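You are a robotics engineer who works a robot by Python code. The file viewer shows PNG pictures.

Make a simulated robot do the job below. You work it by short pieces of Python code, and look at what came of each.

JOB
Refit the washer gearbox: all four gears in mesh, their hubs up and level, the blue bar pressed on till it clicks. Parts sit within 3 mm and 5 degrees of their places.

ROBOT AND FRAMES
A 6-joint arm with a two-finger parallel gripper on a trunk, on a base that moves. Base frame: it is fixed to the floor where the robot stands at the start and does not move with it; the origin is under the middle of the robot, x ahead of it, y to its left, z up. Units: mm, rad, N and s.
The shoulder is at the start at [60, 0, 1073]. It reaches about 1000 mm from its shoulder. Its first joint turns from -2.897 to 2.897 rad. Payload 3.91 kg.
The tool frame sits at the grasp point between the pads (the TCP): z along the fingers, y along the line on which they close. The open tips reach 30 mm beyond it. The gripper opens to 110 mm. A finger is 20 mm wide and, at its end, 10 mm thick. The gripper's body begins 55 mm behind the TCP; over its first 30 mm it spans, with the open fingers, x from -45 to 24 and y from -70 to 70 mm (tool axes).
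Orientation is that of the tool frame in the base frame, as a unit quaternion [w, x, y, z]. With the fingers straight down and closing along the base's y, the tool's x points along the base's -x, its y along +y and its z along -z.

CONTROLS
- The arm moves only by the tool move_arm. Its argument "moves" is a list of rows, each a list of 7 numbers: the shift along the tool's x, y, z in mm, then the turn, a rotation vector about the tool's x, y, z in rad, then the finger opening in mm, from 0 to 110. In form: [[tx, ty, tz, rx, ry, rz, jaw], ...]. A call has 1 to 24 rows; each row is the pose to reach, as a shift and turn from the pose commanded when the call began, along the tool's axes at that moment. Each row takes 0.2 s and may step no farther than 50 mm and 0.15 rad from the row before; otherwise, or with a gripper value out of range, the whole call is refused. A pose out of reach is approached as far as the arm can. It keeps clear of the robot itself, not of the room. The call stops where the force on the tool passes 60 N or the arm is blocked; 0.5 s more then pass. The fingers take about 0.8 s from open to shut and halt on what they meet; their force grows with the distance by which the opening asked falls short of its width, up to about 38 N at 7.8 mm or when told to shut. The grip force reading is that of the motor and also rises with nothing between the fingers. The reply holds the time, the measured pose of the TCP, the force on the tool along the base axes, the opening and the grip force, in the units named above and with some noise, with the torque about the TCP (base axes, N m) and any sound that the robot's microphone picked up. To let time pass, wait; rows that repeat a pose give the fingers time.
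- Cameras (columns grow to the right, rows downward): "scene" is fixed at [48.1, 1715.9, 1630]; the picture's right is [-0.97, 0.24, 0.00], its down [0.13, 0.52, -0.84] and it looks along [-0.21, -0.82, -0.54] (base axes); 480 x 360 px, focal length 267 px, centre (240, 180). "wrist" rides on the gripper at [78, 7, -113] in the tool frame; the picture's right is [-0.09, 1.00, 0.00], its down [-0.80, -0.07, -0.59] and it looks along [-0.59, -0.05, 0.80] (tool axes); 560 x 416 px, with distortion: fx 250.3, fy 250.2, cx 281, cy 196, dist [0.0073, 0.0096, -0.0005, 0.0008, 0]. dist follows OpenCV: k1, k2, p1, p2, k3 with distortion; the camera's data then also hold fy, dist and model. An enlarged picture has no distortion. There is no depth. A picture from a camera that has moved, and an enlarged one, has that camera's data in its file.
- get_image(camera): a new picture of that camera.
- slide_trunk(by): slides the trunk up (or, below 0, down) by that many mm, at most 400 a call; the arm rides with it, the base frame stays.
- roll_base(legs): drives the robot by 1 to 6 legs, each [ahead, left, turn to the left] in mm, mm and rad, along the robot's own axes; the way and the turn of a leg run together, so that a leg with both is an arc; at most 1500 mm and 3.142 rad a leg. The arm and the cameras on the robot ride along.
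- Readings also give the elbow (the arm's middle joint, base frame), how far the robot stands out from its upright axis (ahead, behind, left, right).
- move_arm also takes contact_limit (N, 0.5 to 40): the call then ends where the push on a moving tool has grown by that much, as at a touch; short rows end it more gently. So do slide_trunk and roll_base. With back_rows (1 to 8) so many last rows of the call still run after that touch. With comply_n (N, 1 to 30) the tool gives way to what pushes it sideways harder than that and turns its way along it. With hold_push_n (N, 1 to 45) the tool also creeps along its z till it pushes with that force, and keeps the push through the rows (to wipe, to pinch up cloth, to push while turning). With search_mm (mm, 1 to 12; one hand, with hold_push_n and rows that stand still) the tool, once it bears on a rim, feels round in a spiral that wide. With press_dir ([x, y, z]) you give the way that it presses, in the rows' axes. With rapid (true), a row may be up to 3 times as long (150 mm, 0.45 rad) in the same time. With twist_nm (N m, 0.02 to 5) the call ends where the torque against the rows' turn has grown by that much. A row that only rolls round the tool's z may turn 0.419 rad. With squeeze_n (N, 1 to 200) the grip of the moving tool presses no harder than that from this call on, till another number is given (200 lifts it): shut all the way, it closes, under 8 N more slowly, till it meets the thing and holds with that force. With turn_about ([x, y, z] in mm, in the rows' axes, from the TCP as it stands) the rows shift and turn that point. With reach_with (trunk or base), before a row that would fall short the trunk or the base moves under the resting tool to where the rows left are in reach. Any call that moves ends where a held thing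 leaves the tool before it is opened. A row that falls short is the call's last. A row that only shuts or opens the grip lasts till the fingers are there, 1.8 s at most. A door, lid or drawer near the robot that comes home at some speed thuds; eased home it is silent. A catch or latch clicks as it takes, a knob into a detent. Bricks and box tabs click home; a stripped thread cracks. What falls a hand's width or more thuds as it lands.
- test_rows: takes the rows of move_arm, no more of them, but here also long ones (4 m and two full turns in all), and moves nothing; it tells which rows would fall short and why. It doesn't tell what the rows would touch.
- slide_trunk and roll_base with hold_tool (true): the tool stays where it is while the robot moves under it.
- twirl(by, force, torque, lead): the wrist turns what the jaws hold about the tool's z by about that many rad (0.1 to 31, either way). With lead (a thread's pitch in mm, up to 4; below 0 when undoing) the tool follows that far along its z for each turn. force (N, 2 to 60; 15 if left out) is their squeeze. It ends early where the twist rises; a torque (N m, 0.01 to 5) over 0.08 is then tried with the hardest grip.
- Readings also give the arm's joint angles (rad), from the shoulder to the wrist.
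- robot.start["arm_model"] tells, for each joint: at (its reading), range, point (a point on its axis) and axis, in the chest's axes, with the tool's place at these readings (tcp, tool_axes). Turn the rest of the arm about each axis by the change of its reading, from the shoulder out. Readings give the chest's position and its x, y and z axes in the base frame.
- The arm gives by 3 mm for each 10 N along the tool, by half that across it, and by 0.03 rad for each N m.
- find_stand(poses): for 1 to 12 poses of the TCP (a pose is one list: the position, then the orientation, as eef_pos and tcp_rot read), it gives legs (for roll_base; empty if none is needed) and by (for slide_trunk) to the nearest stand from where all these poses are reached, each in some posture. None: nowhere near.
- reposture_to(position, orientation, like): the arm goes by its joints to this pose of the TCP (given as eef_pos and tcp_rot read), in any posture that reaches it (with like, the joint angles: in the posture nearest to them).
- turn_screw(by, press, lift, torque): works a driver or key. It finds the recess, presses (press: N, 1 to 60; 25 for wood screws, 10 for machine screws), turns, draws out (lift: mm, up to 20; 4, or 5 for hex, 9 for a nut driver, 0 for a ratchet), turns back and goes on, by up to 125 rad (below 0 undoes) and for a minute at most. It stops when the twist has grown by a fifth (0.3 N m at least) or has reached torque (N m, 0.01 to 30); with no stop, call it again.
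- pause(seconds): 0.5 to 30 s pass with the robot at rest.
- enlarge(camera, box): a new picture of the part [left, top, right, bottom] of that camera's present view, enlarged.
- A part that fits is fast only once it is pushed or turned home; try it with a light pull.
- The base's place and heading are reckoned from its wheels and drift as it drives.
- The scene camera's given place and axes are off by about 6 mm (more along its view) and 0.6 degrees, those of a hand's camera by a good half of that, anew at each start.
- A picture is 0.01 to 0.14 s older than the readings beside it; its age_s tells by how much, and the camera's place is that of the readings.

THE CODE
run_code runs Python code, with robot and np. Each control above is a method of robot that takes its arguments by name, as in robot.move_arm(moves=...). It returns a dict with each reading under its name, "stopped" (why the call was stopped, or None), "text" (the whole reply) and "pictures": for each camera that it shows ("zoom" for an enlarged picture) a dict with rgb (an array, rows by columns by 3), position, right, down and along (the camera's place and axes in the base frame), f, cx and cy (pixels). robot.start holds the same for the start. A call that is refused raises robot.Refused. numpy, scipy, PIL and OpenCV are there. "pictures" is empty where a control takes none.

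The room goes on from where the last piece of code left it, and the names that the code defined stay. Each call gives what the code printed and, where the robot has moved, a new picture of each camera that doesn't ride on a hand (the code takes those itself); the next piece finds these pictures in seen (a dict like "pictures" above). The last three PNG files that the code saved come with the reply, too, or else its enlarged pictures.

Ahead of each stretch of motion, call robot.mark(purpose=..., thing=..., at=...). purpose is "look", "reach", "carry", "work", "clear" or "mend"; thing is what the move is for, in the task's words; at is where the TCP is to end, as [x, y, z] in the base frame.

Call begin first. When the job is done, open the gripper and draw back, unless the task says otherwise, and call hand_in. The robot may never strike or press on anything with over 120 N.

Request:
begin()

```text
The code runs in /workdir/runs/start0.
clock: 0.0
eef_pos: [603.5, -199.7, 1025.5]
tcp_rot: [-0.001, 0.0, 1.0, 0.0]
ft_force: [-0.7, 0.5, -0.2]
moment: [-0.04, -0.01, 0.0]
gripper_width: 110.0
finger_force: 0.0
joint angles: [0.239, 0.764, 0.0, 1.208, 0.0, 1.169, -0.239]
elbow: [313.6, -60.0, 1417.7]
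trunk travel left (down, up): [-488.0, 52.0]
robot x, y, heading: [-0.4, 3.4, -0.002]
stands out: [667.0, 280.0, 280.0, 280.0]
chest position: [1.4, -0.9, 1072.1]
chest axes: [[1.0, 0.0, -0.0015], [0.0, 1.0, 0.0005], [0.0015, -0.0005, 1.0]]
at 0 s; pictures: scene
```

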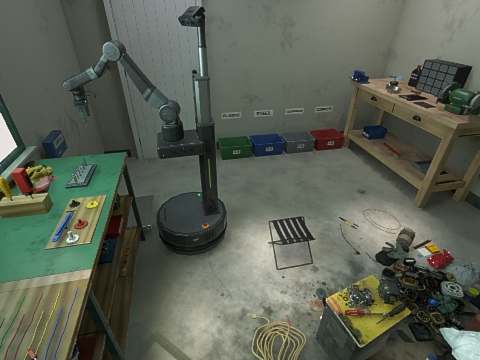

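```python
from PIL import Image
import cv2
print(robot.start.keys())
print(robot.start['arm_model'])
def save(p,name):
    Image.fromarray(p['rgb']).save(name)
r=robot.get_image(camera='wrist'); w0=r['pictures']['wrist']; save(w0,'w0.png')
print({k:v for k,v in w0.items() if k!='rgb'})
r=robot.enlarge(camera='scene',box=[40,185,120,255]); z1=r['pictures']['zoom']; save(z1,'z1.png')
print({k:v for k,v in z1.items() if k!='rgb'}, z1['rgb'].shape)
r=robot.enlarge(camera='scene',box=[45,140,125,200]); z2=r['pictures']['zoom']; save(z2,'z2.png')
```

```text
dict_keys(['stopped', 'text', 'clock', 'eef_pos', 'tcp_rot', 'ft_force', 'moment', 'gripper_width', 'finger_force', 'joint angles', 'elbow', 'trunk travel left (down, up)', 'robot x, y, heading', 'stands out', 'chest position', 'chest axes', 'pictures', 'arm_model'])
{'at': [0.23859, 0.76393, 0.0, 1.20759, 0.00017, 1.16972, -0.23894], 'range': [[-2.86234, 2.86234], [-1.46608, 2.05949], [0.0, 0.0], [0.03491, 2.6529], [-2.86234, 2.86234], [-2.00713, 2.00713], [-3.00197, 3.00197]], 'point': [[58.7, 0.5, -179.8], [58.4, 0.6, 0.2], [145.0, -20.5, 93.5], [311.9, -61.0, 345.7], [396.1, -81.5, 254.9], [599.9, -198.1, 159.8], [600.0, -198.2, 89.8]], 'axis': [[0.0015, -0.0005, -1.0], [0.2364, 0.9717, -0.0002], [0.0, 0.0, 0.0], [0.2364, 0.9717, -0.0002], [0.8953, -0.2179, -0.3885], [0.2364, 0.9716, -0.0001], [0.0019, -0.0006, -1.0]], 'slides': [False, False, False, False, False, False, False], 'tcp': [600.3, -198.2, -45.2], 'tool_axes': [[-1.0, -0.0001, -0.0019], [-0.0001, 1.0, -0.0006], [0.0019, -0.0006, -1.0]]}
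{'position': array([ 525. , -191.8, 1137.7]), 'right': array([ 8.720e-02,  9.962e-01, -2.000e-04]), 'down': array([ 0.8014, -0.0702,  0.5939]), 'along': array([ 0.5917, -0.0519, -0.8045]), 'f': 250.3, 'cx': 281.0, 'cy': 196.0, 'fy': 250.2, 'dist': array([ 0.0073,  0.0096, -0.0005,  0.0008,  0.    ]), 'model': 'radial', 'age_s': 0.015}
{'position': array([  48.1, 1715.9, 1630. ]), 'right': array([-0.9698,  0.2438,  0.    ]), 'down': array([ 0.1315,  0.5233, -0.842 ]), 'along': array([-0.2053, -0.8166, -0.5395]), 'f': 1375.3, 'cx': 1062.9, 'cy': -25.7, 'age_s': 0.035} (360, 480, 3)
at 0 s; pictures: w0.png, z1.png, z2.png
```

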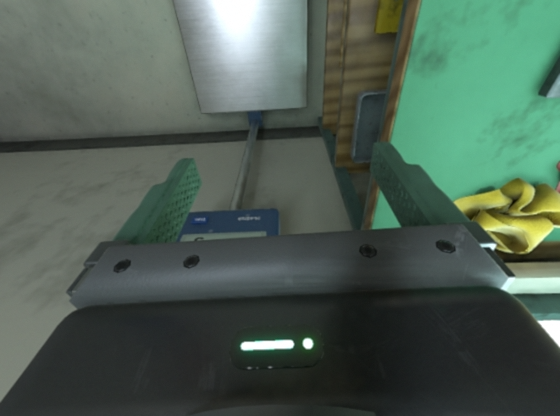

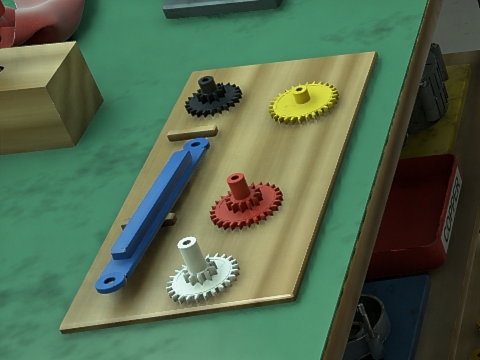

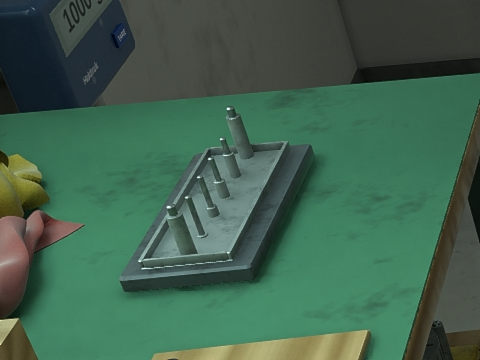

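```python
def zoom(cam,box,name=None,sc=2):
    r=robot.enlarge(camera=cam,box=box); z=r['pictures']['zoom']
    if name: Image.fromarray(z['rgb']).resize((z['rgb'].shape[1]*sc,z['rgb'].shape[0]*sc),Image.LANCZOS).save(name)
    return z
za=zoom('scene',[55,152,107,191],'za.png')
zb=zoom('scene',[62,190,110,226],'zb.png')
zc=zoom('scene',[42,208,98,250],'zc.png')
for z in (za,zb,zc): print({k:v for k,v in z.items() if k!='rgb'})
```

```text
{'position': array([  48.1, 1715.9, 1630. ]), 'right': array([-0.9698,  0.2438,  0.    ]), 'down': array([ 0.1315,  0.5233, -0.842 ]), 'along': array([-0.2053, -0.8166, -0.5395]), 'f': 2468.4, 'cx': 1707.7, 'cy': 258.5, 'age_s': 0.035}
{'position': array([  48.1, 1715.9, 1630. ]), 'right': array([-0.9698,  0.2438,  0.    ]), 'down': array([ 0.1315,  0.5233, -0.842 ]), 'along': array([-0.2053, -0.8166, -0.5395]), 'f': 2674.1, 'cx': 1780.0, 'cy': -100.0, 'age_s': 0.035}
{'position': array([  48.1, 1715.9, 1630. ]), 'right': array([-0.9698,  0.2438,  0.    ]), 'down': array([ 0.1315,  0.5233, -0.842 ]), 'along': array([-0.2053, -0.8166, -0.5395]), 'f': 2292.1, 'cx': 1697.1, 'cy': -240.0, 'age_s': 0.035}
at 0 s; pictures: za.png, zb.png, zc.png
```

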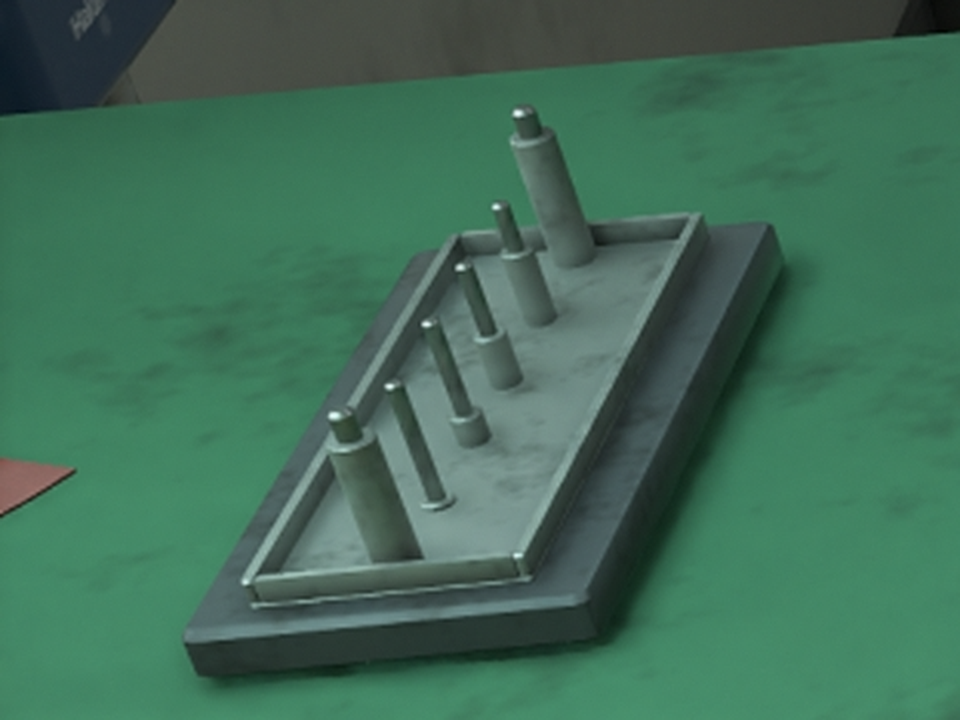

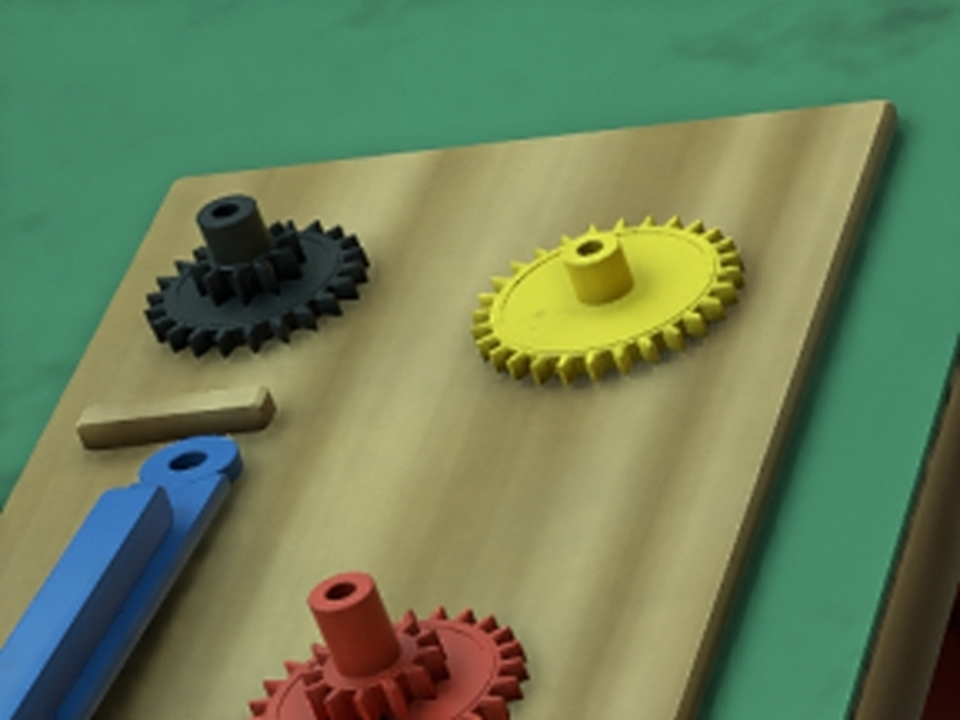

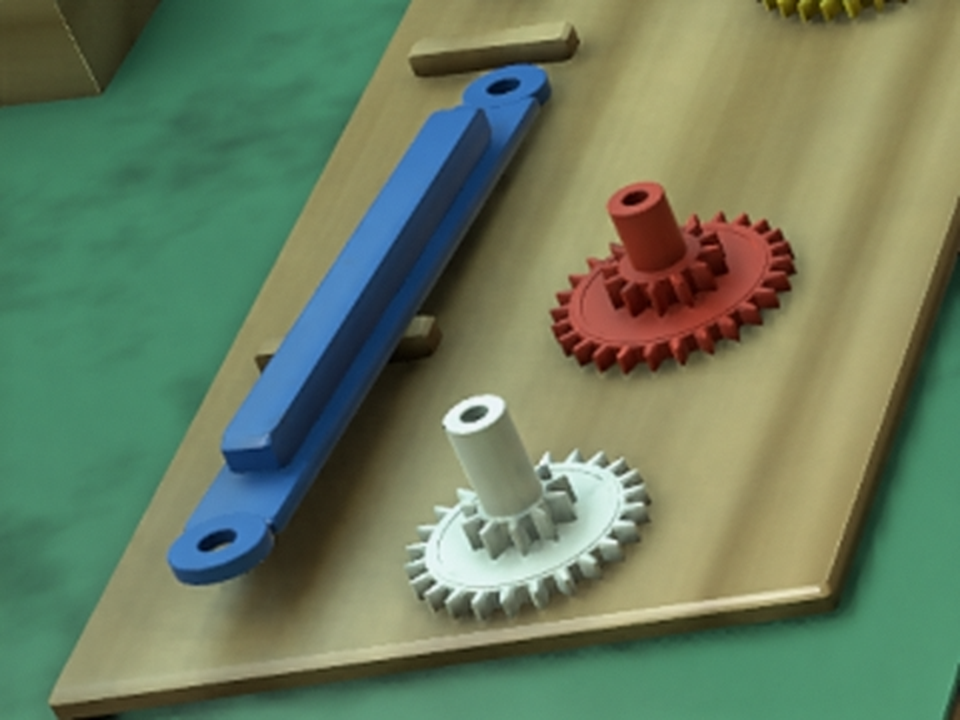

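```python
from scipy.spatial.transform import Rotation as Rot
from scipy.optimize import least_squares
np.set_printoptions(precision=3,suppress=True,linewidth=160)
def ray(p,u,v):
    if 'dist' in p and p['dist'] is not None:
        K=np.array([[p['f'],0,p['cx']],[0,p.get('fy',p['f']),p['cy']],[0,0,1]])
        x,y=cv2.undistortPoints(np.array([[[u,v]]],float),K,np.array(p['dist'],float))[0,0]
    else:
        x=(u-p['cx'])/p['f']; y=(v-p['cy'])/p['f']
    d=np.array(p['along'])+x*np.array(p['right'])+y*np.array(p['down'])
    return np.array(p['position'],float), d/np.linalg.norm(d)
def onz(p,u,v,z):
    o,d=ray(p,u,v); return o+d*(z-o[2])/d[2]
def proj(p,P):
    P=np.atleast_2d(P)-np.array(p['position'])
    c=np.stack([P@p['right'],P@p['down'],P@p['along']],1)
    if 'dist' in p and p['dist'] is not None:
        K=np.array([[p['f'],0,p['cx']],[0,p.get('fy',p['f']),p['cy']],[0,0,1]])
        return cv2.projectPoints(c.reshape(-1,1,3),np.zeros(3),np.zeros(3),K,np.array(p['dist'],float))[0].reshape(-1,2)
    return np.stack([p['cx']+p['f']*c[:,0]/c[:,2],p['cy']+p['f']*c[:,1]/c[:,2]],1)
def tri(rays):
    A=np.zeros((3,3));b=np.zeros(3)
    for o,d in rays:
        M=np.eye(3)-np.outer(d,d);A+=M;b+=M@o
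    X=np.linalg.solve(A,b)
    return X,[np.linalg.norm(np.cross(X-o,d)) for o,d in rays]
wz=zoom('wrist',[400,0,560,120],'wz.png')
wz2=zoom('wrist',[340,130,560,295],'wz2.png')
sz=zoom('scene',[0,120,160,240],'sz.png')
```

```text
at 0 s; pictures: wz.png, wz2.png, sz.png
```

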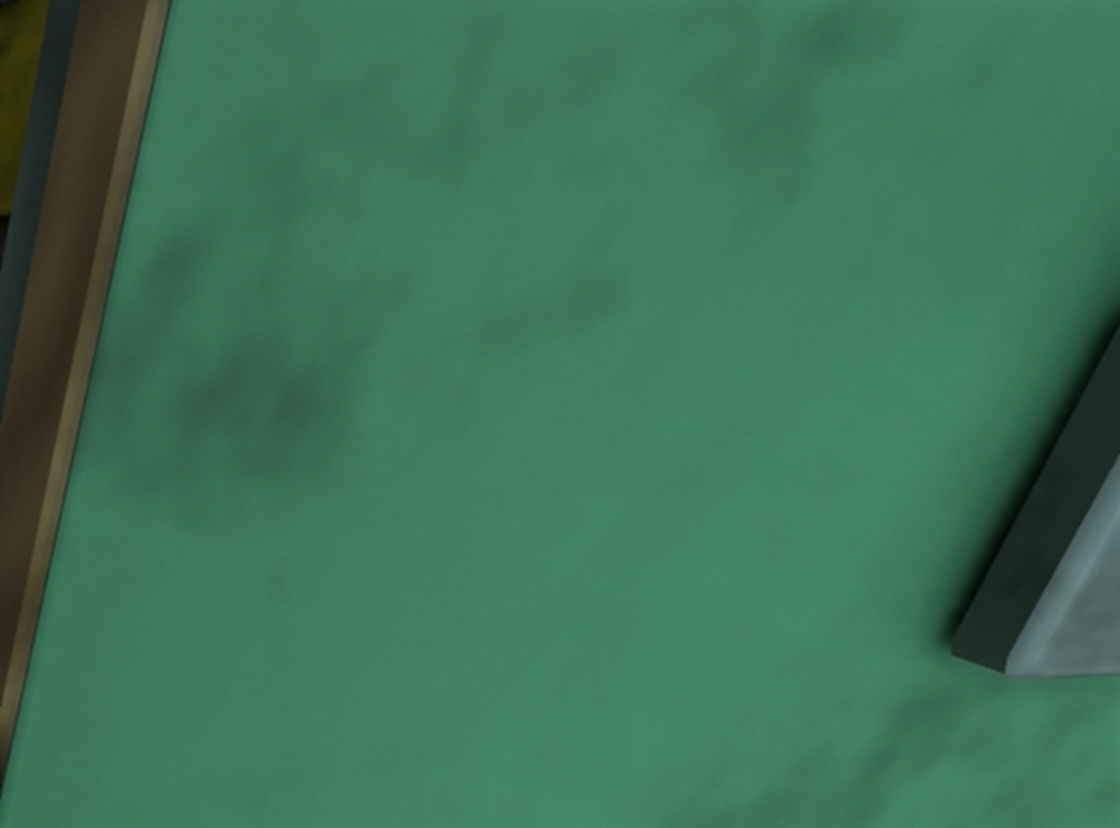

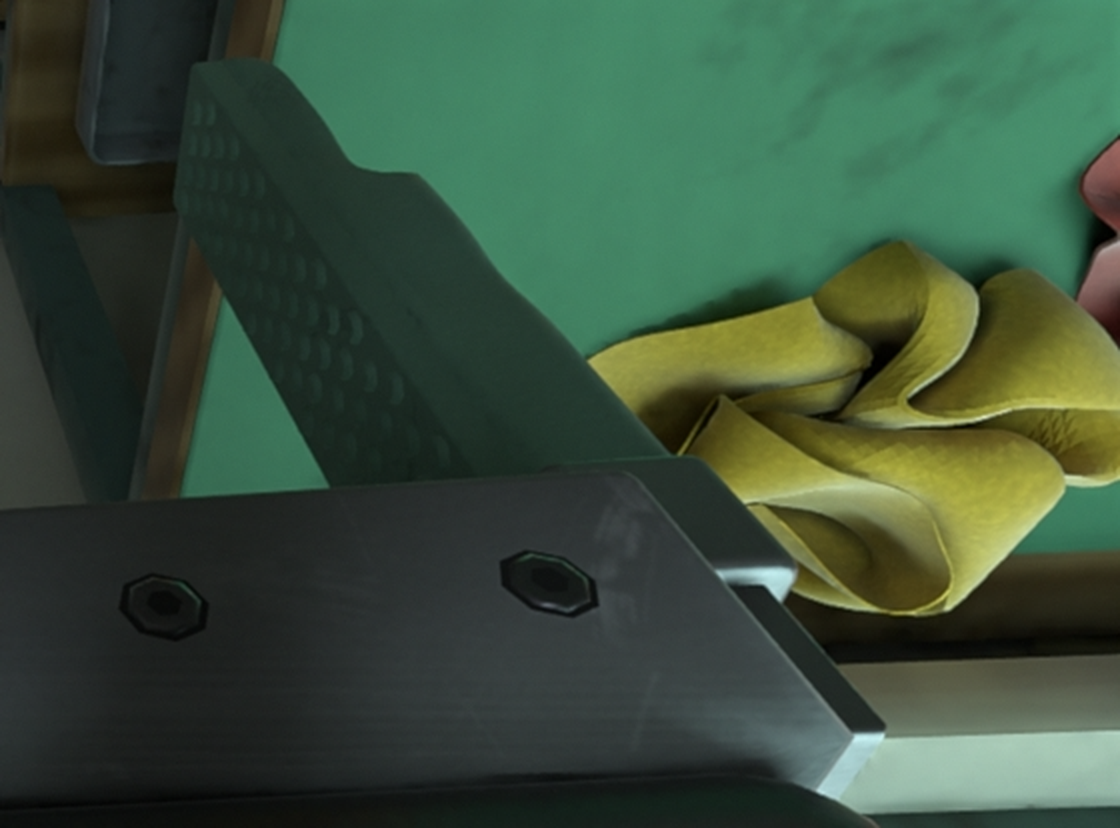

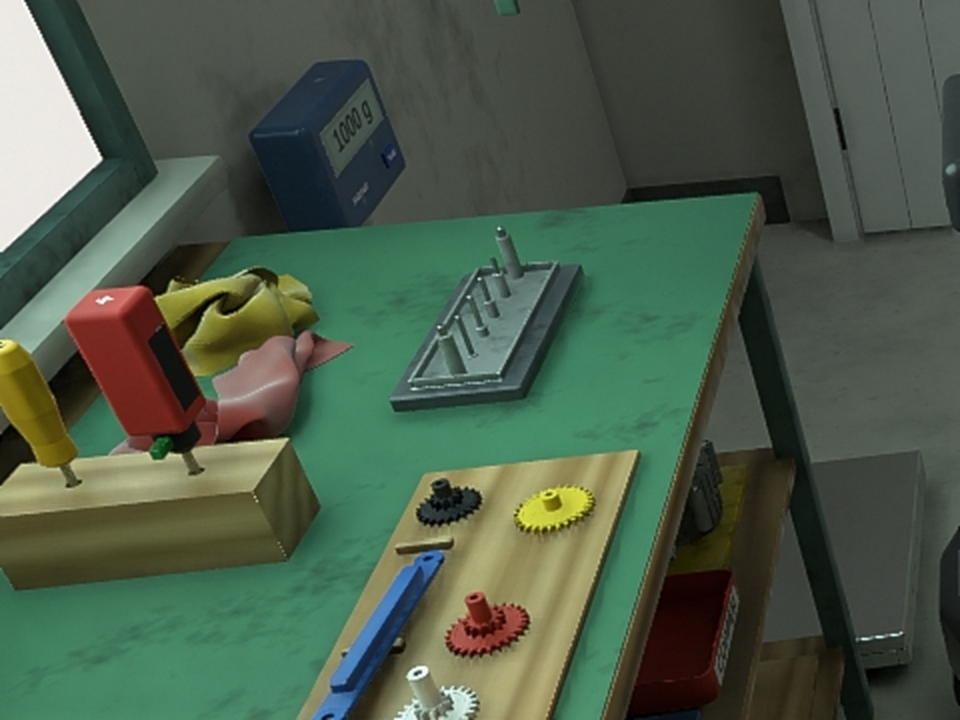

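```python
def h(u,v,sc=2): return ((u+.5)/sc-.5,(v+.5)/sc-.5)
print(tri([ray(za,*h(415,252)),ray(wz,*h(1010,672))]))
for zt in (740,750,760):
    print('zt',zt)
    print('base corners bottom',onz(za,*h(197,678),zt),onz(za,*h(598,640),zt),onz(za,*h(785,260),zt), onz(wz,*h(953,654),zt))
    print('table corner',onz(sz,*h(757,193),zt),onz(sz,*h(607,718),zt),onz(sz,*h(230,238),zt),onz(wz,*h(170,0),zt),onz(wz,*h(0,795),zt))
```

```text
(array([647.002, 114.444, 829.117]), [np.float64(9.993914420092214), np.float64(9.993914420092299)])
zt 740
base corners bottom [725.256 210.964 740.   ] [606.374 218.612 740.   ] [595.235 -32.953 740.   ] [663.592 181.288 740.   ]
table corner [ 430.674 -205.811  740.   ] [449.356 704.07  740.   ] [1015.169 -232.801  740.   ] [531.495 -18.092 740.   ] [677.278 -22.471 740.   ]
zt 750
base corners bottom [717.647 227.873 750.   ] [600.101 235.436 750.   ] [589.087 -13.303 750.   ] [660.107 171.906 750.   ]
table corner [ 426.375 -184.219  750.   ] [444.848 715.439 750.   ] [1004.303 -210.905  750.   ] [531.332 -22.46  750.   ] [673.449 -26.729 750.   ]
zt 760
base corners bottom [710.039 244.783 760.   ] [593.828 252.259 760.   ] [582.94    6.347 760.   ] [656.622 162.525 760.   ]
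table corner [ 422.076 -162.627  760.   ] [440.339 726.808 760.   ] [ 993.437 -189.01   760.   ] [531.168 -26.828 760.   ] [669.62  -30.986 760.   ]
at 0 s; pictures: none, as the robot has not moved
```

```python
zt=813
print('base corners bottom',onz(za,*h(197,678),zt),onz(za,*h(598,640),zt),onz(za,*h(785,260),zt), onz(wz,*h(953,654),zt))
print('table corner',onz(sz,*h(757,193),zt),onz(sz,*h(607,718),zt),onz(sz,*h(230,238),zt),onz(wz,*h(170,0),zt),onz(wz,*h(0,795),zt))
def height(p,uvb,uvt,zb_):
    B=onz(p,*uvb,zb_); o,d=ray(p,*uvt)
    X,e=tri([(o,d),(B,np.array([0,0,1.]))]); return B,X[2]-zb_,e[0]
print('base h',height(za,h(598,640),h(588,598),zt))
zf=zt+22
for n,b,t in [('postfar',(573,256),(524,110)),('ax4',(539,316),(500,205)),('ax3',(505,380),(463,267)),('ax2',(473,438),(430,323)),('ax1',(438,503),(393,385)),('postnear',(398,560),(341,413))]:
    print(n,height(za,h(*b),h(*t),zf))
zbd=zt+6
for n,p,b,t in [('black',zb,(261,295),(226,211)),('yellow',zb,(610,304),(590,247)),('red',zc,(676,297),(636,198)),('white',zc,(532,540),(474,414))]:
    print(n,height(p,h(*b),h(*t),zbd))
print('bar',onz(zc,*h(505,86),zbd+8),onz(zc,*h(217,540),zbd+25))
print('board',onz(zc,*h(50,702),zbd),onz(zc,*h(828,588),zbd),onz(zb,*h(888,100),zbd),onz(zb,*h(176,180),zbd))
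print('block',onz(sz,*h(283,560),zt),onz(sz,*h(320,508),zt),height(sz,h(283,560),h(253,492),zt))
```

```text
base corners bottom [669.714 334.403 813.   ] [560.583 341.424 813.   ] [550.357 110.493 813.   ] [638.153 112.805 813.   ]
table corner [399.294 -48.188 813.   ] [416.444 787.063 813.   ] [935.848 -72.964 813.   ] [530.303 -49.977 813.   ] [649.326 -53.552 813.   ]
base h (array([560.583, 341.424, 813.   ]), np.float64(14.376525071167862), np.float64(0.6786004704580207))
postfar (array([604.235, 134.07 , 835.   ]), np.float64(53.34874130155595), np.float64(0.41310206447637343))
ax4 (array([605.995, 173.483, 835.   ]), np.float64(40.27867492974235), np.float64(0.1808643880610714))
ax3 (array([607.11 , 213.973, 835.   ]), np.float64(40.5674539836549), np.float64(0.007492385977160343))
ax2 (array([608.433, 249.127, 835.   ]), np.float64(40.75184154478484), np.float64(0.058570568040272684))
ax1 (array([609.608, 287.047, 835.   ]), np.float64(41.27189648266187), np.float64(0.06233444519866836))
postnear (array([613.257, 318.366, 835.   ]), np.float64(50.66031477272429), np.float64(0.1044697708758672))
black (array([580.353, 509.126, 819.   ]), np.float64(25.747494387105007), np.float64(0.028247167661697194))
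yellow (array([496.479, 533.896, 819.   ]), np.float64(17.402942749670046), np.float64(0.14380083659723367))
red (array([514.308, 678.497, 819.   ]), np.float64(33.44845338320613), np.float64(0.2203144497827898))
white (array([527.45 , 764.617, 819.   ]), np.float64(41.53956496434307), np.float64(0.07146031023540213))
bar [575.113 585.443 827.   ] [584.745 775.823 844.   ]
board [622.891 794.377 819.   ] [454.182 799.416 819.   ] [444.404 459.111 819.   ] [613.467 452.194 819.   ]
block [695.813 539.707 813.   ] [689.202 472.66  813.   ] (array([695.813, 539.707, 813.   ]), np.float64(66.16853742203307), np.float64(1.1693319297681166))
at 0 s; pictures: none, as the robot has not moved
```

```python
s0=robot.start['pictures']['scene']
fl=zoom('scene',[100,170,340,350],'fl.png')
for uv in [(277,269),(312,262),(275,250),(165,335),(100,318),(120,345),(143,238)]:
    print(uv,onz(s0,*uv,0))
print('driver',height(sz,h(195,470),h(110,298),879))
def quat(R):
    q=Rot.from_matrix(R).as_quat(); return [q[3],q[0],q[1],q[2]]
def Rq(q): return Rot.from_quat([q[1],q[2],q[3],q[0]]).as_matrix()
def Rdown(a):
    # tool x at heading a, z down
    x=np.array([np.cos(a),np.sin(a),0]);z=np.array([0,0,-1.]);return np.stack([x,np.cross(z,x),z],1)
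q=quat(Rdown(np.pi/2))
print(robot.find_stand(poses=[[527,765,875]+q,[600,165,895]+q,[496,534,855]+q,[580,680,860]+q,[580,509,865]+q])['text'])
```

```text
(277, 269) [-539.921  505.563    0.   ]
(312, 262) [-822.582  509.333    0.   ]
(275, 250) [-590.699  326.607    0.   ]
(165, 335) [274.83  793.253   0.   ]
(100, 318) [667.798 587.7     0.   ]
(120, 345) [526.847 787.659   0.   ]
(143, 238) [443.156 -70.751   0.   ]
driver (array([748.234, 495.428, 879.   ]), np.float64(155.3243006713467), np.float64(1.1779010364929208))
legs: [[75.0, 300.0, 0.0]]
by: 0.0
at 0 s; pictures: scene, fl.png
```

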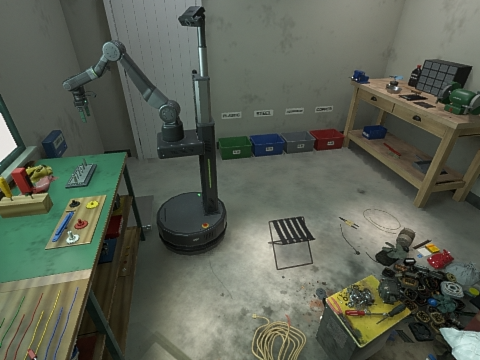

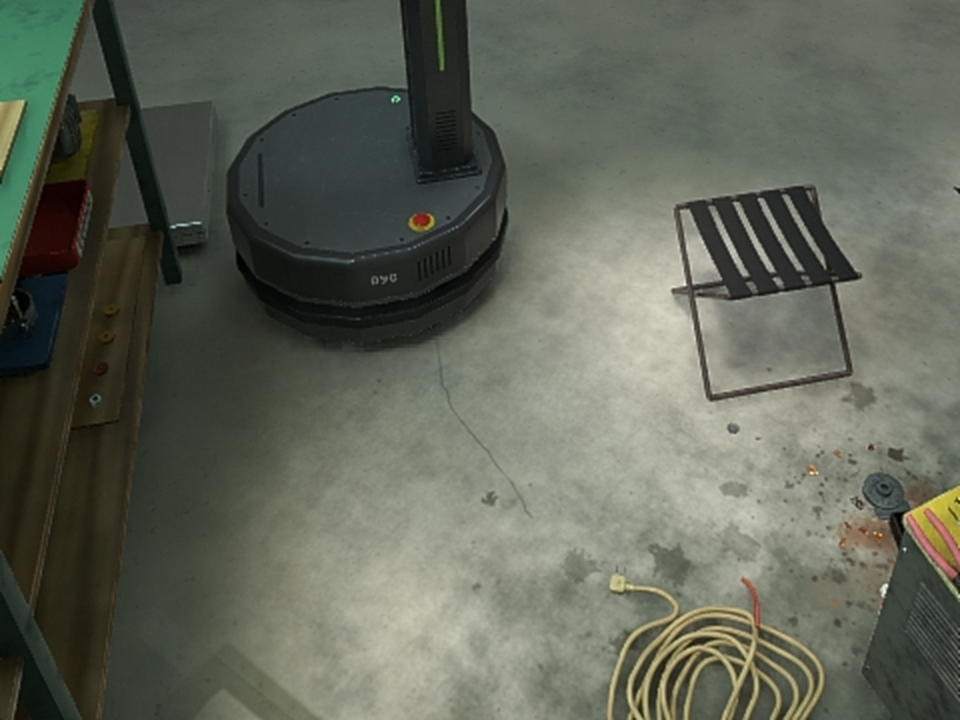

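```python
robot.mark(purpose='reach',thing='white gear',at=[527,765,880])
r=robot.roll_base(legs=[[0,420,0]]); print(r['text'])
LOG=[]
def snap(name=None,sc=2):
    r=robot.get_image(camera='wrist'); p=r['pictures']['wrist']
    if name: Image.fromarray(p['rgb']).resize((560*sc,416*sc),Image.LANCZOS).save(name)
    return p,r
w1,r1=snap('w1.png'); print(r1['text']); print({k:v for k,v in w1.items() if k!='rgb'})
```

```text
clock: 2.7
eef_pos: [603.2, 233.1, 1024.6]
tcp_rot: [0.0, 0.001, 1.0, 0.001]
ft_force: [0.3, -0.6, 0.5]
moment: [-0.01, 0.01, -0.02]
gripper_width: 110.0
finger_force: 0.1
joint angles: [0.239, 0.764, 0.0, 1.206, 0.0, 1.171, -0.239]
elbow: [313.8, 372.4, 1418.3]
trunk travel left (down, up): [-488.0, 52.0]
robot x, y, heading: [0.1, 433.4, -0.005]
stands out: [667.0, 280.0, 280.0, 280.0]
chest position: [2.7, 433.9, 1071.6]
chest axes: [[1.0, -0.0038, -0.0014], [0.0038, 1.0, 0.001], [0.0014, -0.001, 1.0]]
taken
{'position': array([ 525.8,  239.8, 1138.8]), 'right': array([0.092, 0.996, 0.001]), 'down': array([ 0.802, -0.074,  0.593]), 'along': array([ 0.59 , -0.054, -0.806]), 'f': 250.3, 'cx': 281.0, 'cy': 196.0, 'fy': 250.2, 'dist': array([ 0.007,  0.01 , -0.001,  0.001,  0.   ]), 'model': 'radial', 'age_s': 0.02}
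at 3 s; pictures: scene, w1.png
```

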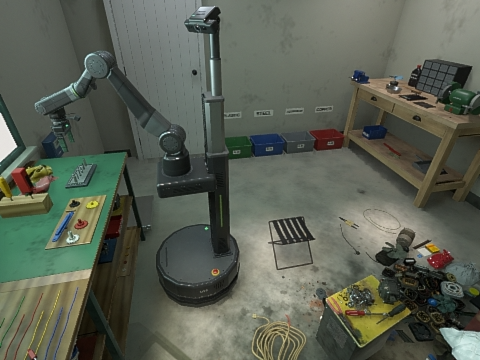

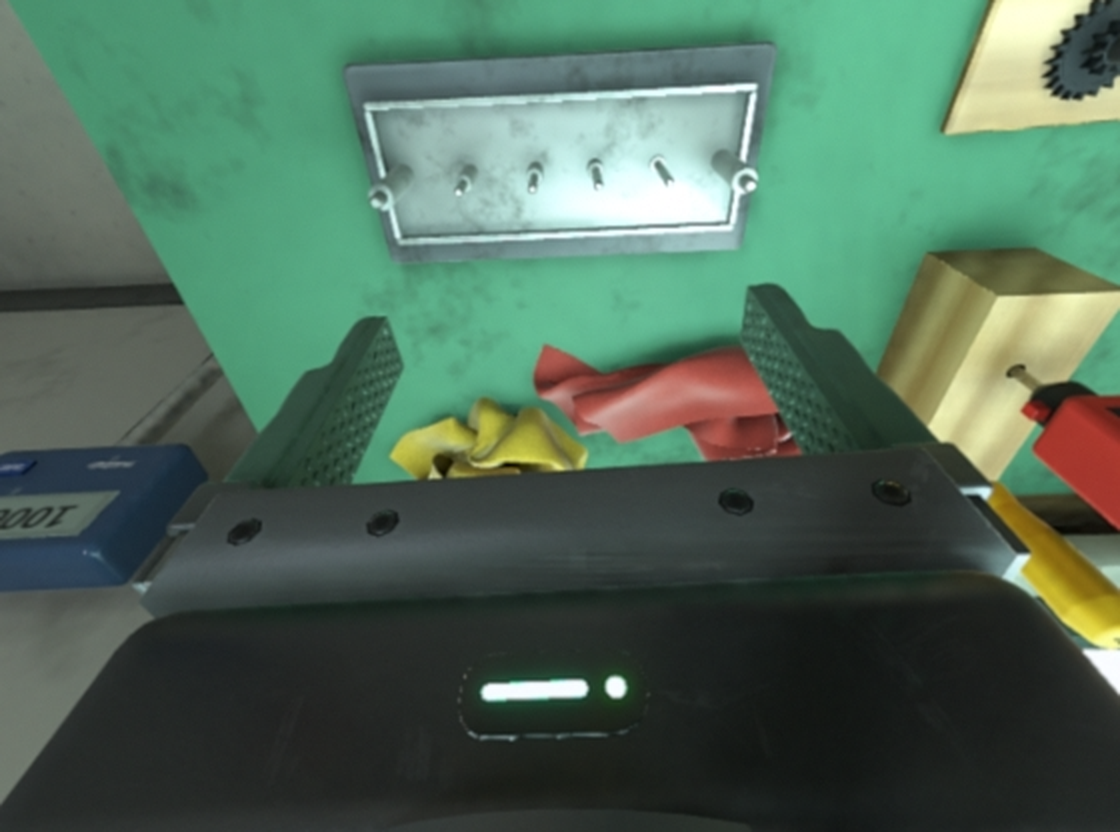

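```python
print(r1.keys())
for i in range(6):
    p,_=snap(); print(p['position'],np.round(p['right']*1000,1),np.round(p['along']*1000,1))
g1a=zoom('wrist',[175,50,285,132],'g1a.png')
g1b=zoom('wrist',[280,45,390,127],'g1b.png')
print({k:v for k,v in g1a.items() if k!='rgb'})
print({k:v for k,v in g1b.items() if k!='rgb'})
```

```text
dict_keys(['stopped', 'text', 'taken', 'pictures'])
[ 525.8  239.8 1138.8] [ 91.8 995.8   0.7] [ 590.1  -53.8 -805.6]
[ 525.8  239.8 1138.8] [ 91.8 995.8   0.7] [ 590.1  -53.8 -805.6]
[ 525.8  239.8 1138.8] [ 91.8 995.8   0.7] [ 590.1  -53.8 -805.6]
[ 525.8  239.8 1138.8] [ 91.8 995.8   0.7] [ 590.1  -53.8 -805.6]
[ 525.8  239.8 1138.8] [ 91.8 995.8   0.7] [ 590.1  -53.8 -805.6]
[ 525.8  239.8 1138.8] [ 91.8 995.8   0.7] [ 590.1  -53.8 -805.6]
{'position': array([ 525.8,  239.8, 1138.8]), 'right': array([0.092, 0.996, 0.001]), 'down': array([ 0.802, -0.074,  0.593]), 'along': array([ 0.59 , -0.054, -0.806]), 'f': 1268.7, 'cx': 538.2, 'cy': 737.1, 'age_s': 0.02}
{'position': array([ 525.8,  239.8, 1138.8]), 'right': array([0.092, 0.996, 0.001]), 'down': array([ 0.802, -0.074,  0.593]), 'along': array([ 0.59 , -0.054, -0.806]), 'f': 1268.7, 'cx': 7.5, 'cy': 762.0, 'age_s': 0.02}
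at 3 s; pictures: g1a.png, g1b.png
```

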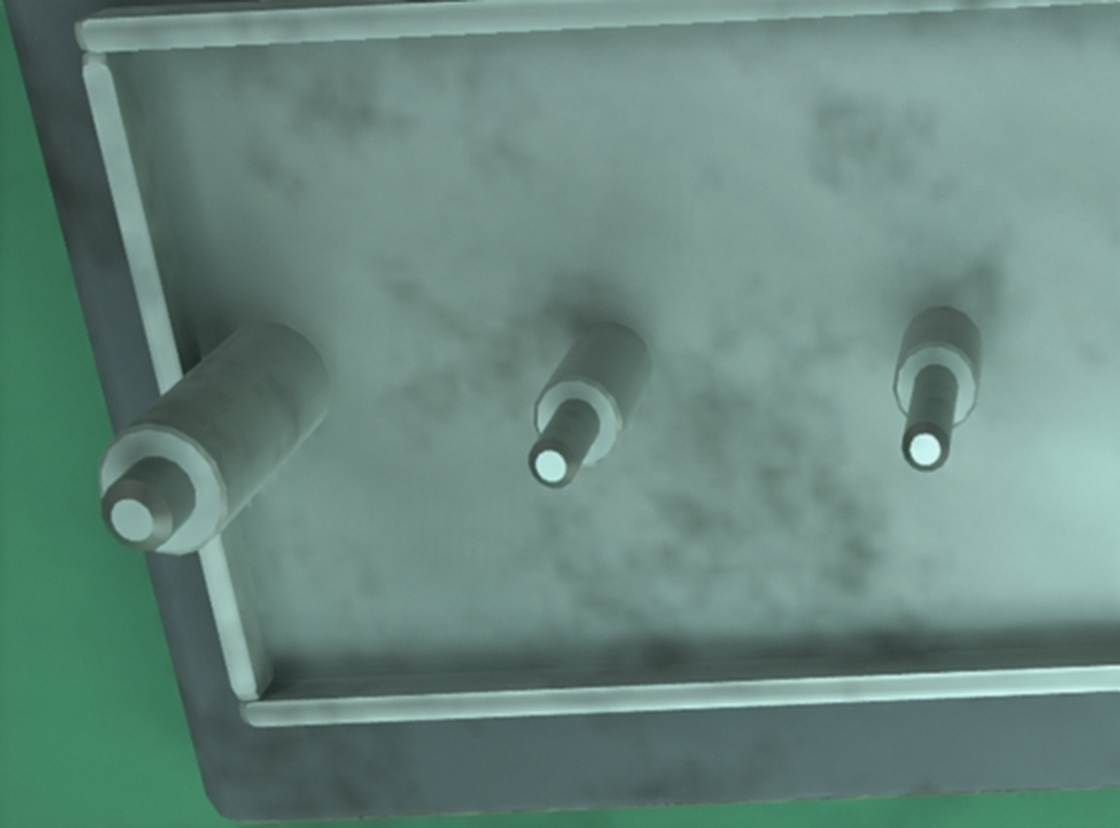

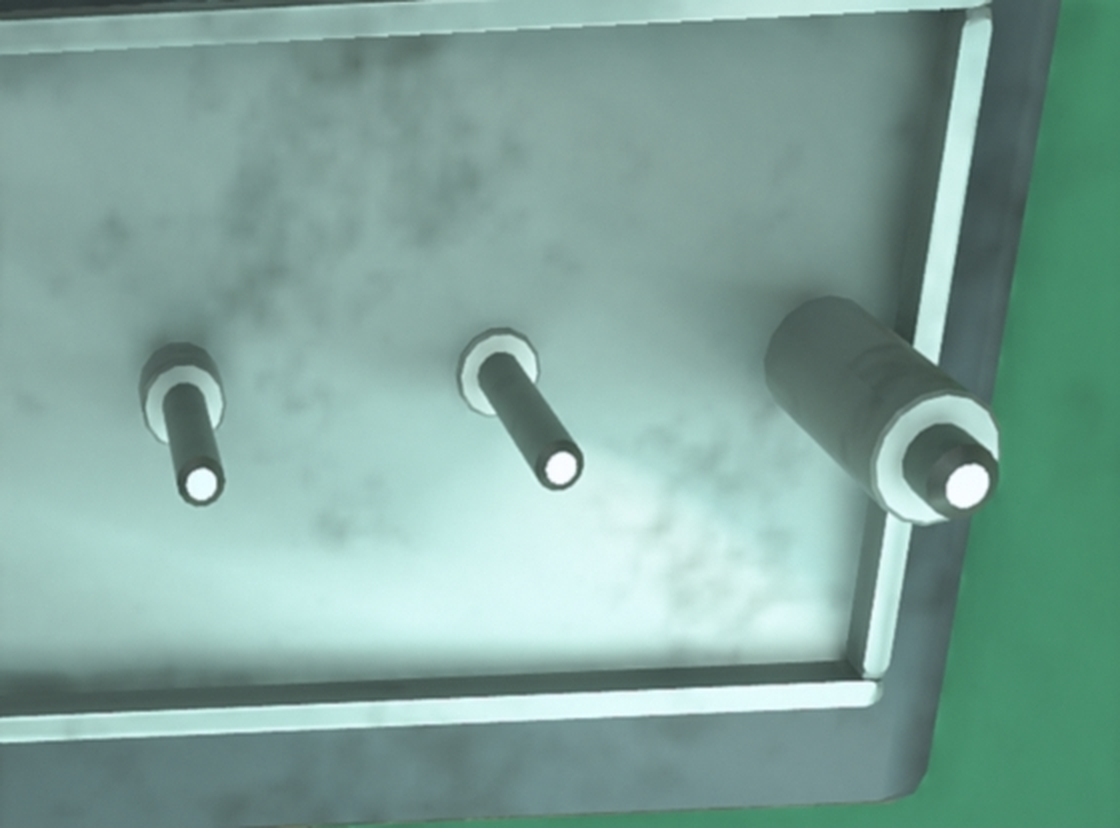

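```python
from scipy import ndimage as ndi
def edge_ellipse(p,u,v,r0,sign=-1,lo=0.6,hi=1.4,chan=None,angs=None):
    # radial edge search around (u,v); sign=-1: bright inside
    im=p['rgb'].astype(float); g=im.mean(2) if chan is None else im@np.array(chan,float)
    g=ndi.gaussian_filter(g,0.7)
    for it in range(3):
        A=np.linspace(0,2*np.pi,72,endpoint=False) if angs is None else np.array(angs)
        rs=np.arange(lo*r0,hi*r0,0.1); pts=[]
        for a in A:
            pr=ndi.map_coordinates(g,[v+rs*np.sin(a),u+rs*np.cos(a)],order=3,mode='nearest',prefilter=False)
            k=np.argmax(sign*np.gradient(pr)); pts.append([u+rs[k]*np.cos(a),v+rs[k]*np.sin(a)])
        pts=np.array(pts,np.float32); keep=np.ones(len(pts),bool)
        for j in range(4):
            (cu,cv_),(a1,a2),th=cv2.fitEllipse(pts[keep])
            t=np.radians(th); d=pts-[cu,cv_]
            e=(np.hypot((d@[np.cos(t),np.sin(t)])/(a1/2),(d@[-np.sin(t),np.cos(t)])/(a2/2))-1)*r0
            keep=np.abs(e)<max(0.3,2.5*np.median(np.abs(e)))
        u,v=cu,cv_
    return np.array([u,v]),(round(a1,1),round(a2,1)),round(float(np.std(e[keep])),2),pts[keep]
OBS=[] # (view, name, pic, uv)
def meta(p): return {k:v for k,v in p.items() if k!='rgb'}
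def addobs(view,name,p,u,v,r0,sign=-1,**kw):
    c,ax,sd,pts=edge_ellipse(p,*h(u,v),r0/2,sign,**kw)
    OBS[:]=[o for o in OBS if not(o[0]==view and o[1]==name)]
    OBS.append((view,name,meta(p),c,pts)); print(view,name,c*2+.5,ax,sd); return c
for n,p,u,v,r0 in [('pB',g1a,132,519,21),('a4',g1a,550,465,16),('a3',g1a,925,448,16),('a2',g1b,201,484,16),('a1',g1b,561,467,16),('pA',g1b,967,486,22)]:
    c=addobs(1,n,p,u,v,r0); print('   ',onz(p,*c,876 if n[0]=='a' else 888))
fL=zoom('wrist',[140,145,234,215],'fL.png'); fR=zoom('wrist',[350,130,444,200],'fR.png')
k1=zoom('wrist',[466,0,560,70],'k1.png')
```

```text
1 pB [131.626 519.61 ] (18.5, 22.8) 0.06
    [587.703 143.084 888.   ]
1 a4 [550.452 465.625] (14.3, 16.1) 0.05
    [589.403 181.551 876.   ]
1 a3 [924.724 448.983] (15.0, 15.6) 0.06
    [591.255 218.818 876.   ]
1 a2 [201.143 483.746] (14.9, 15.9) 0.08
    [592.913 252.224 876.   ]
1 a1 [560.878 467.576] (14.5, 16.6) 0.08
    [594.652 287.558 876.   ]
1 pA [967.03  485.471] (19.2, 23.8) 0.07
    [596.648 323.585 888.   ]
at 3 s; pictures: fL.png, fR.png, k1.png
```

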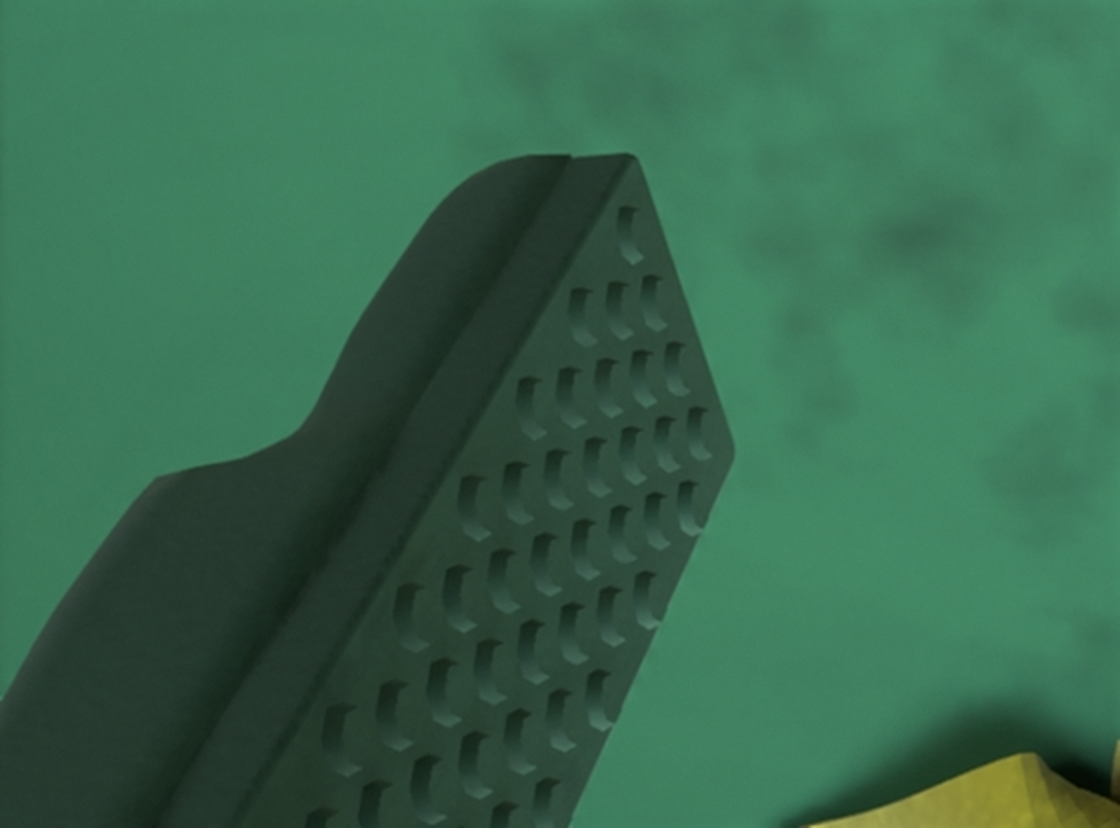

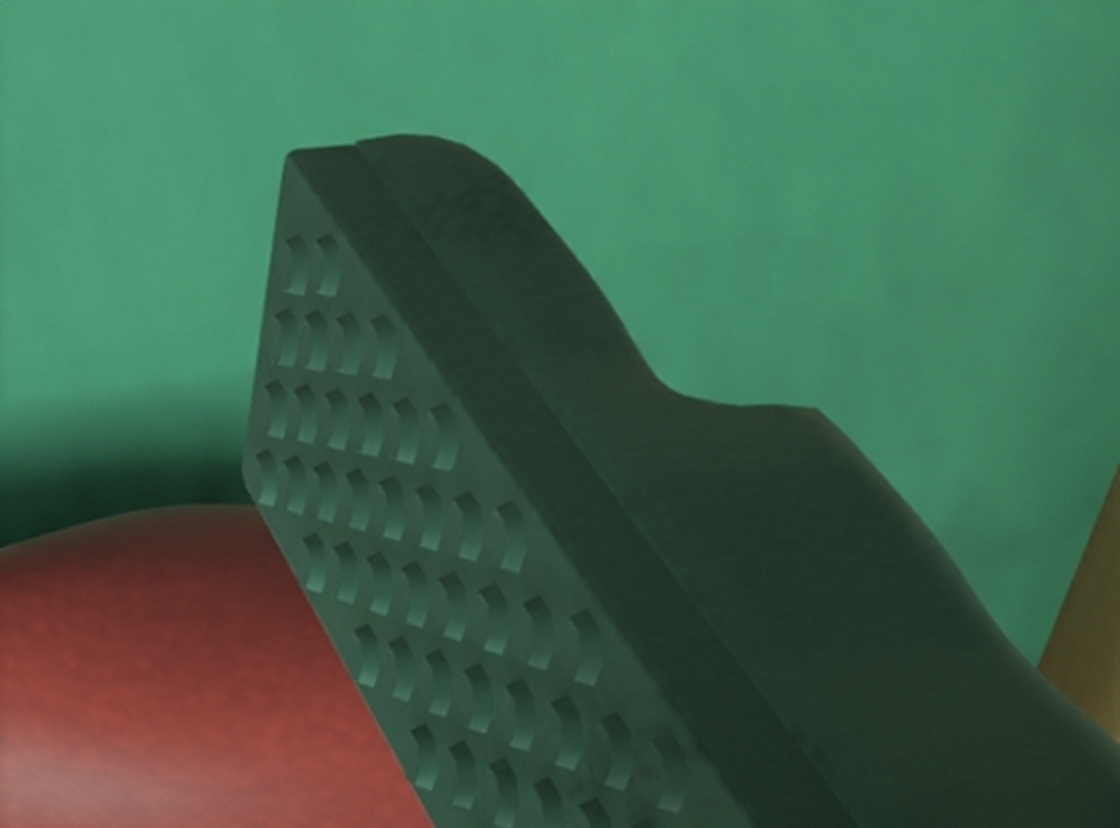

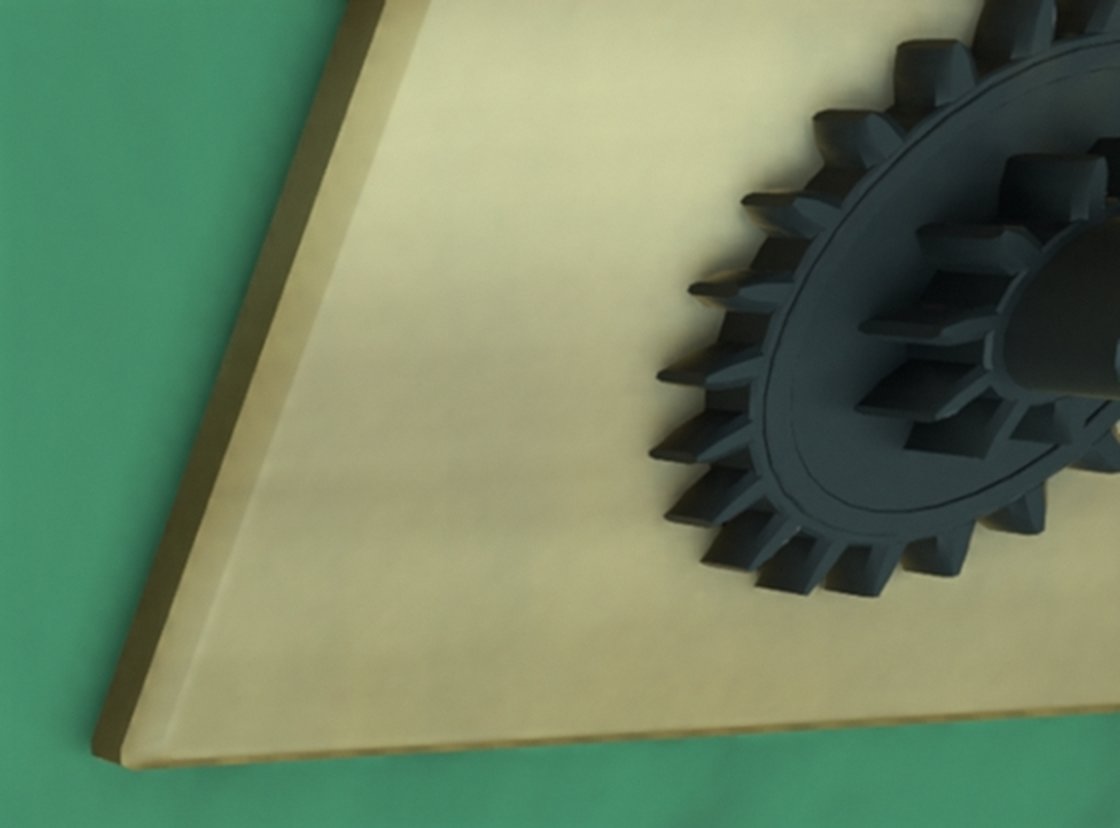

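```python
# nominal mount
az=np.arctan2(7,78); el=np.arcsin(0.5935)
al=np.array([-np.sin(el)*np.cos(az),-np.sin(el)*np.sin(az),np.cos(el)]); rt=np.array([-np.sin(az),np.cos(az),0]); dn=np.cross(al,rt)
Rm=np.stack([rt,dn,al],1); tm=np.array([78,7,-113.])
def camR(p):
    M=np.stack([p['right'],p['down'],p['along']],1); U,_,V=np.linalg.svd(M); return U@V
def toolpose(p):
    R=camR(p)@Rm.T; return np.array(p['position'])-R@tm,R
def intool(p):
    q=meta(p); q.update(position=tm,right=Rm[:,0],down=Rm[:,1],along=Rm[:,2]); return q
for p,uv in [(fL,(636,152)),(fL,(737,452)),(fR,(288,150)),(fR,(241,478))]: print(onz(intool(p),*h(*uv),30))
print(toolpose(w0),toolpose(w1))
CMD=list(toolpose(w1)); JAW=110.
from scipy.interpolate import CubicSpline, PchipInterpolator
def bez(P,n=400):
    P=np.array(P,float); t=np.linspace(0,1,n)[:,None,None]; Q=np.repeat(P[None],n,0)
    while Q.shape[1]>1: Q=Q[:,:-1]*(1-t)+Q[:,1:]*t
    return Q[:,0]
def plan(P1,R1,jaw=None,via=(),step=42,n=None,jaw_span=(0,1),rot_span=(0,1)):
    P0,R0=CMD; jaw=JAW if jaw is None else jaw
    C=bez([P0,*via,P1]); s=np.r_[0,np.cumsum(np.linalg.norm(np.diff(C,axis=0),axis=1))]; L=s[-1]
    rv=Rot.from_matrix(R0.T@R1).as_rotvec()
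    def prof(n):
        k=np.arange(n)+.5; w=np.minimum(1,np.minimum(k,n-k)/2.6); return np.cumsum(w)/w.sum(),w.max()/w.sum()
    if n is None:
        n=1
        while prof(n)[1]*L>step or prof(n)[1]*np.linalg.norm(rv)>0.135: n+=1
    rows=[];pts=[]
    for f in prof(n)[0]:
        P=np.array([np.interp(f*L,s,C[:,i]) for i in range(3)]) if L>1e-6 else np.array(P1,float)
        fj=np.clip((f-jaw_span[0])/(jaw_span[1]-jaw_span[0]),0,1); fr=np.clip((f-rot_span[0])/(rot_span[1]-rot_span[0]),0,1)
        rows.append([*(R0.T@(P-P0)),*(rv*fr),float(JAW+(jaw-JAW)*fj)]); pts.append(P)
    return [[float(x) for x in r] for r in rows],np.array(pts)
def run(rows,show=True,**kw):
    global JAW
    r=robot.move_arm(moves=rows,**kw); P0,R0=CMD; l=rows[-1]
    CMD[0]=P0+R0@np.array(l[:3]); CMD[1]=R0@Rot.from_rotvec(l[3:6]).as_matrix(); JAW=l[6]
    p,_=snap(); P,R=toolpose(p); LOG.append((r,meta(p),CMD[0].copy(),CMD[1].copy()))
    if show:
        print('t',r['clock'],'stopped',r['stopped'],'| eef',r['eef_pos'],'cam-tcp',P,'cmd',CMD[0],'| rot err',Rot.from_matrix(R@CMD[1].T).as_rotvec()*1000,'| F',r['ft_force'],'M',r['moment'],'jaw',r['gripper_width'],r['finger_force'])
        known=('clock','eef_pos','tcp_rot','ft_force','moment','gripper_width','finger_force','joint angles','elbow','trunk travel','robot x','stands out','chest')
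        for ln in r['text'].split('\n'):
            if not ln.startswith(known): print('   >',ln)
    return r
def go(P1,R1,jaw=None,via=(),step=42,n=None,jaw_span=(0,1),rot_span=(0,1),**kw):
    rows,pts=plan(np.array(P1,float),R1,jaw,via,step,n,jaw_span,rot_span); return run(rows,**kw)
A0=np.arctan2(323.585-143.084,596.648-587.703); print('row heading',A0)
rows,pts=plan([520,728,985],Rdown(A0),jaw=80,via=[[530,430,1025]]); print(pts)
print(robot.test_rows(moves=rows)['text'])
```

```text
[  8.085 -55.31   30.   ]
[-11.404 -55.227  30.   ]
[ 8.317 57.684 30.   ]
[-11.421  57.605  30.   ]
(array([ 603.076, -198.653, 1024.744]), array([[-1.   , -0.002,  0.001],
       [-0.002,  1.   , -0.   ],
       [-0.001, -0.   , -1.   ]])) (array([ 603.649,  232.705, 1025.702]), array([[-1.   ,  0.002, -0.001],
       [ 0.002,  1.   ,  0.001],
       [ 0.001,  0.001, -1.   ]]))
row heading 1.521280322722377
[[ 600.947  240.038 1025.663]
 [ 593.197  262.163 1025.388]
 [ 581.417  299.407 1024.439]
 [ 570.572  338.537 1022.853]
 [ 561.044  377.983 1020.714]
 [ 552.724  417.672 1018.074]
 [ 545.514  457.545 1014.98 ]
 [ 539.326  497.555 1011.473]
 [ 534.078  537.665 1007.59 ]
 [ 529.699  577.845 1003.362]
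 [ 526.124  618.07   998.819]
 [ 523.293  658.32   993.986]
 [ 521.223  697.032  989.086]
 [ 520.271  720.258  986.035]
 [ 520.     728.     985.   ]]
every row is in reach
at 3 s; pictures: scene
```

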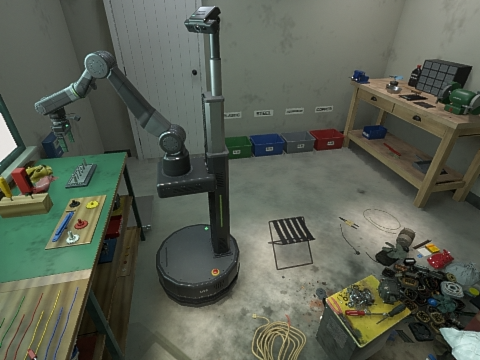

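```python
robot.mark(purpose='reach',thing='white gear',at=[520,765,880])
r=run(rows)
w2,_=snap('w2.png'); print(r['text'])
```

```text
t 6.2 stopped None | eef [520.9, 729.5, 984.1] cam-tcp [520.926 729.582 983.685] cmd [520. 728. 985.] | rot err [ 0.232  0.241 -1.217] | F [0.4, -0.8, -0.1] M [0.01, 0.03, 0.02] jaw 79.8 0.1
   > joints allow a turn about the tool's z of: [0.698, -5.236]
clock: 6.2
eef_pos: [520.9, 729.5, 984.1]
tcp_rot: [-0.001, 0.725, 0.689, 0.0]
ft_force: [0.4, -0.8, -0.1]
moment: [0.01, 0.03, 0.02]
gripper_width: 79.8
finger_force: 0.1
joint angles: [-0.693, 0.756, 0.0, 1.361, 0.002, 1.023, 2.309]
elbow: [257.8, 598.6, 1420.4]
joints allow a turn about the tool's z of: [0.698, -5.236]
trunk travel left (down, up): [-488.0, 52.0]
robot x, y, heading: [0.1, 433.4, -0.005]
stands out: [575.0, 280.0, 403.0, 280.0]
chest position: [1.9, 436.4, 1073.2]
chest axes: [[1.0, -0.0038, -0.001], [0.0038, 1.0, -0.0011], [0.0011, 0.0011, 1.0]]
at 6 s; pictures: scene, w2.png
```

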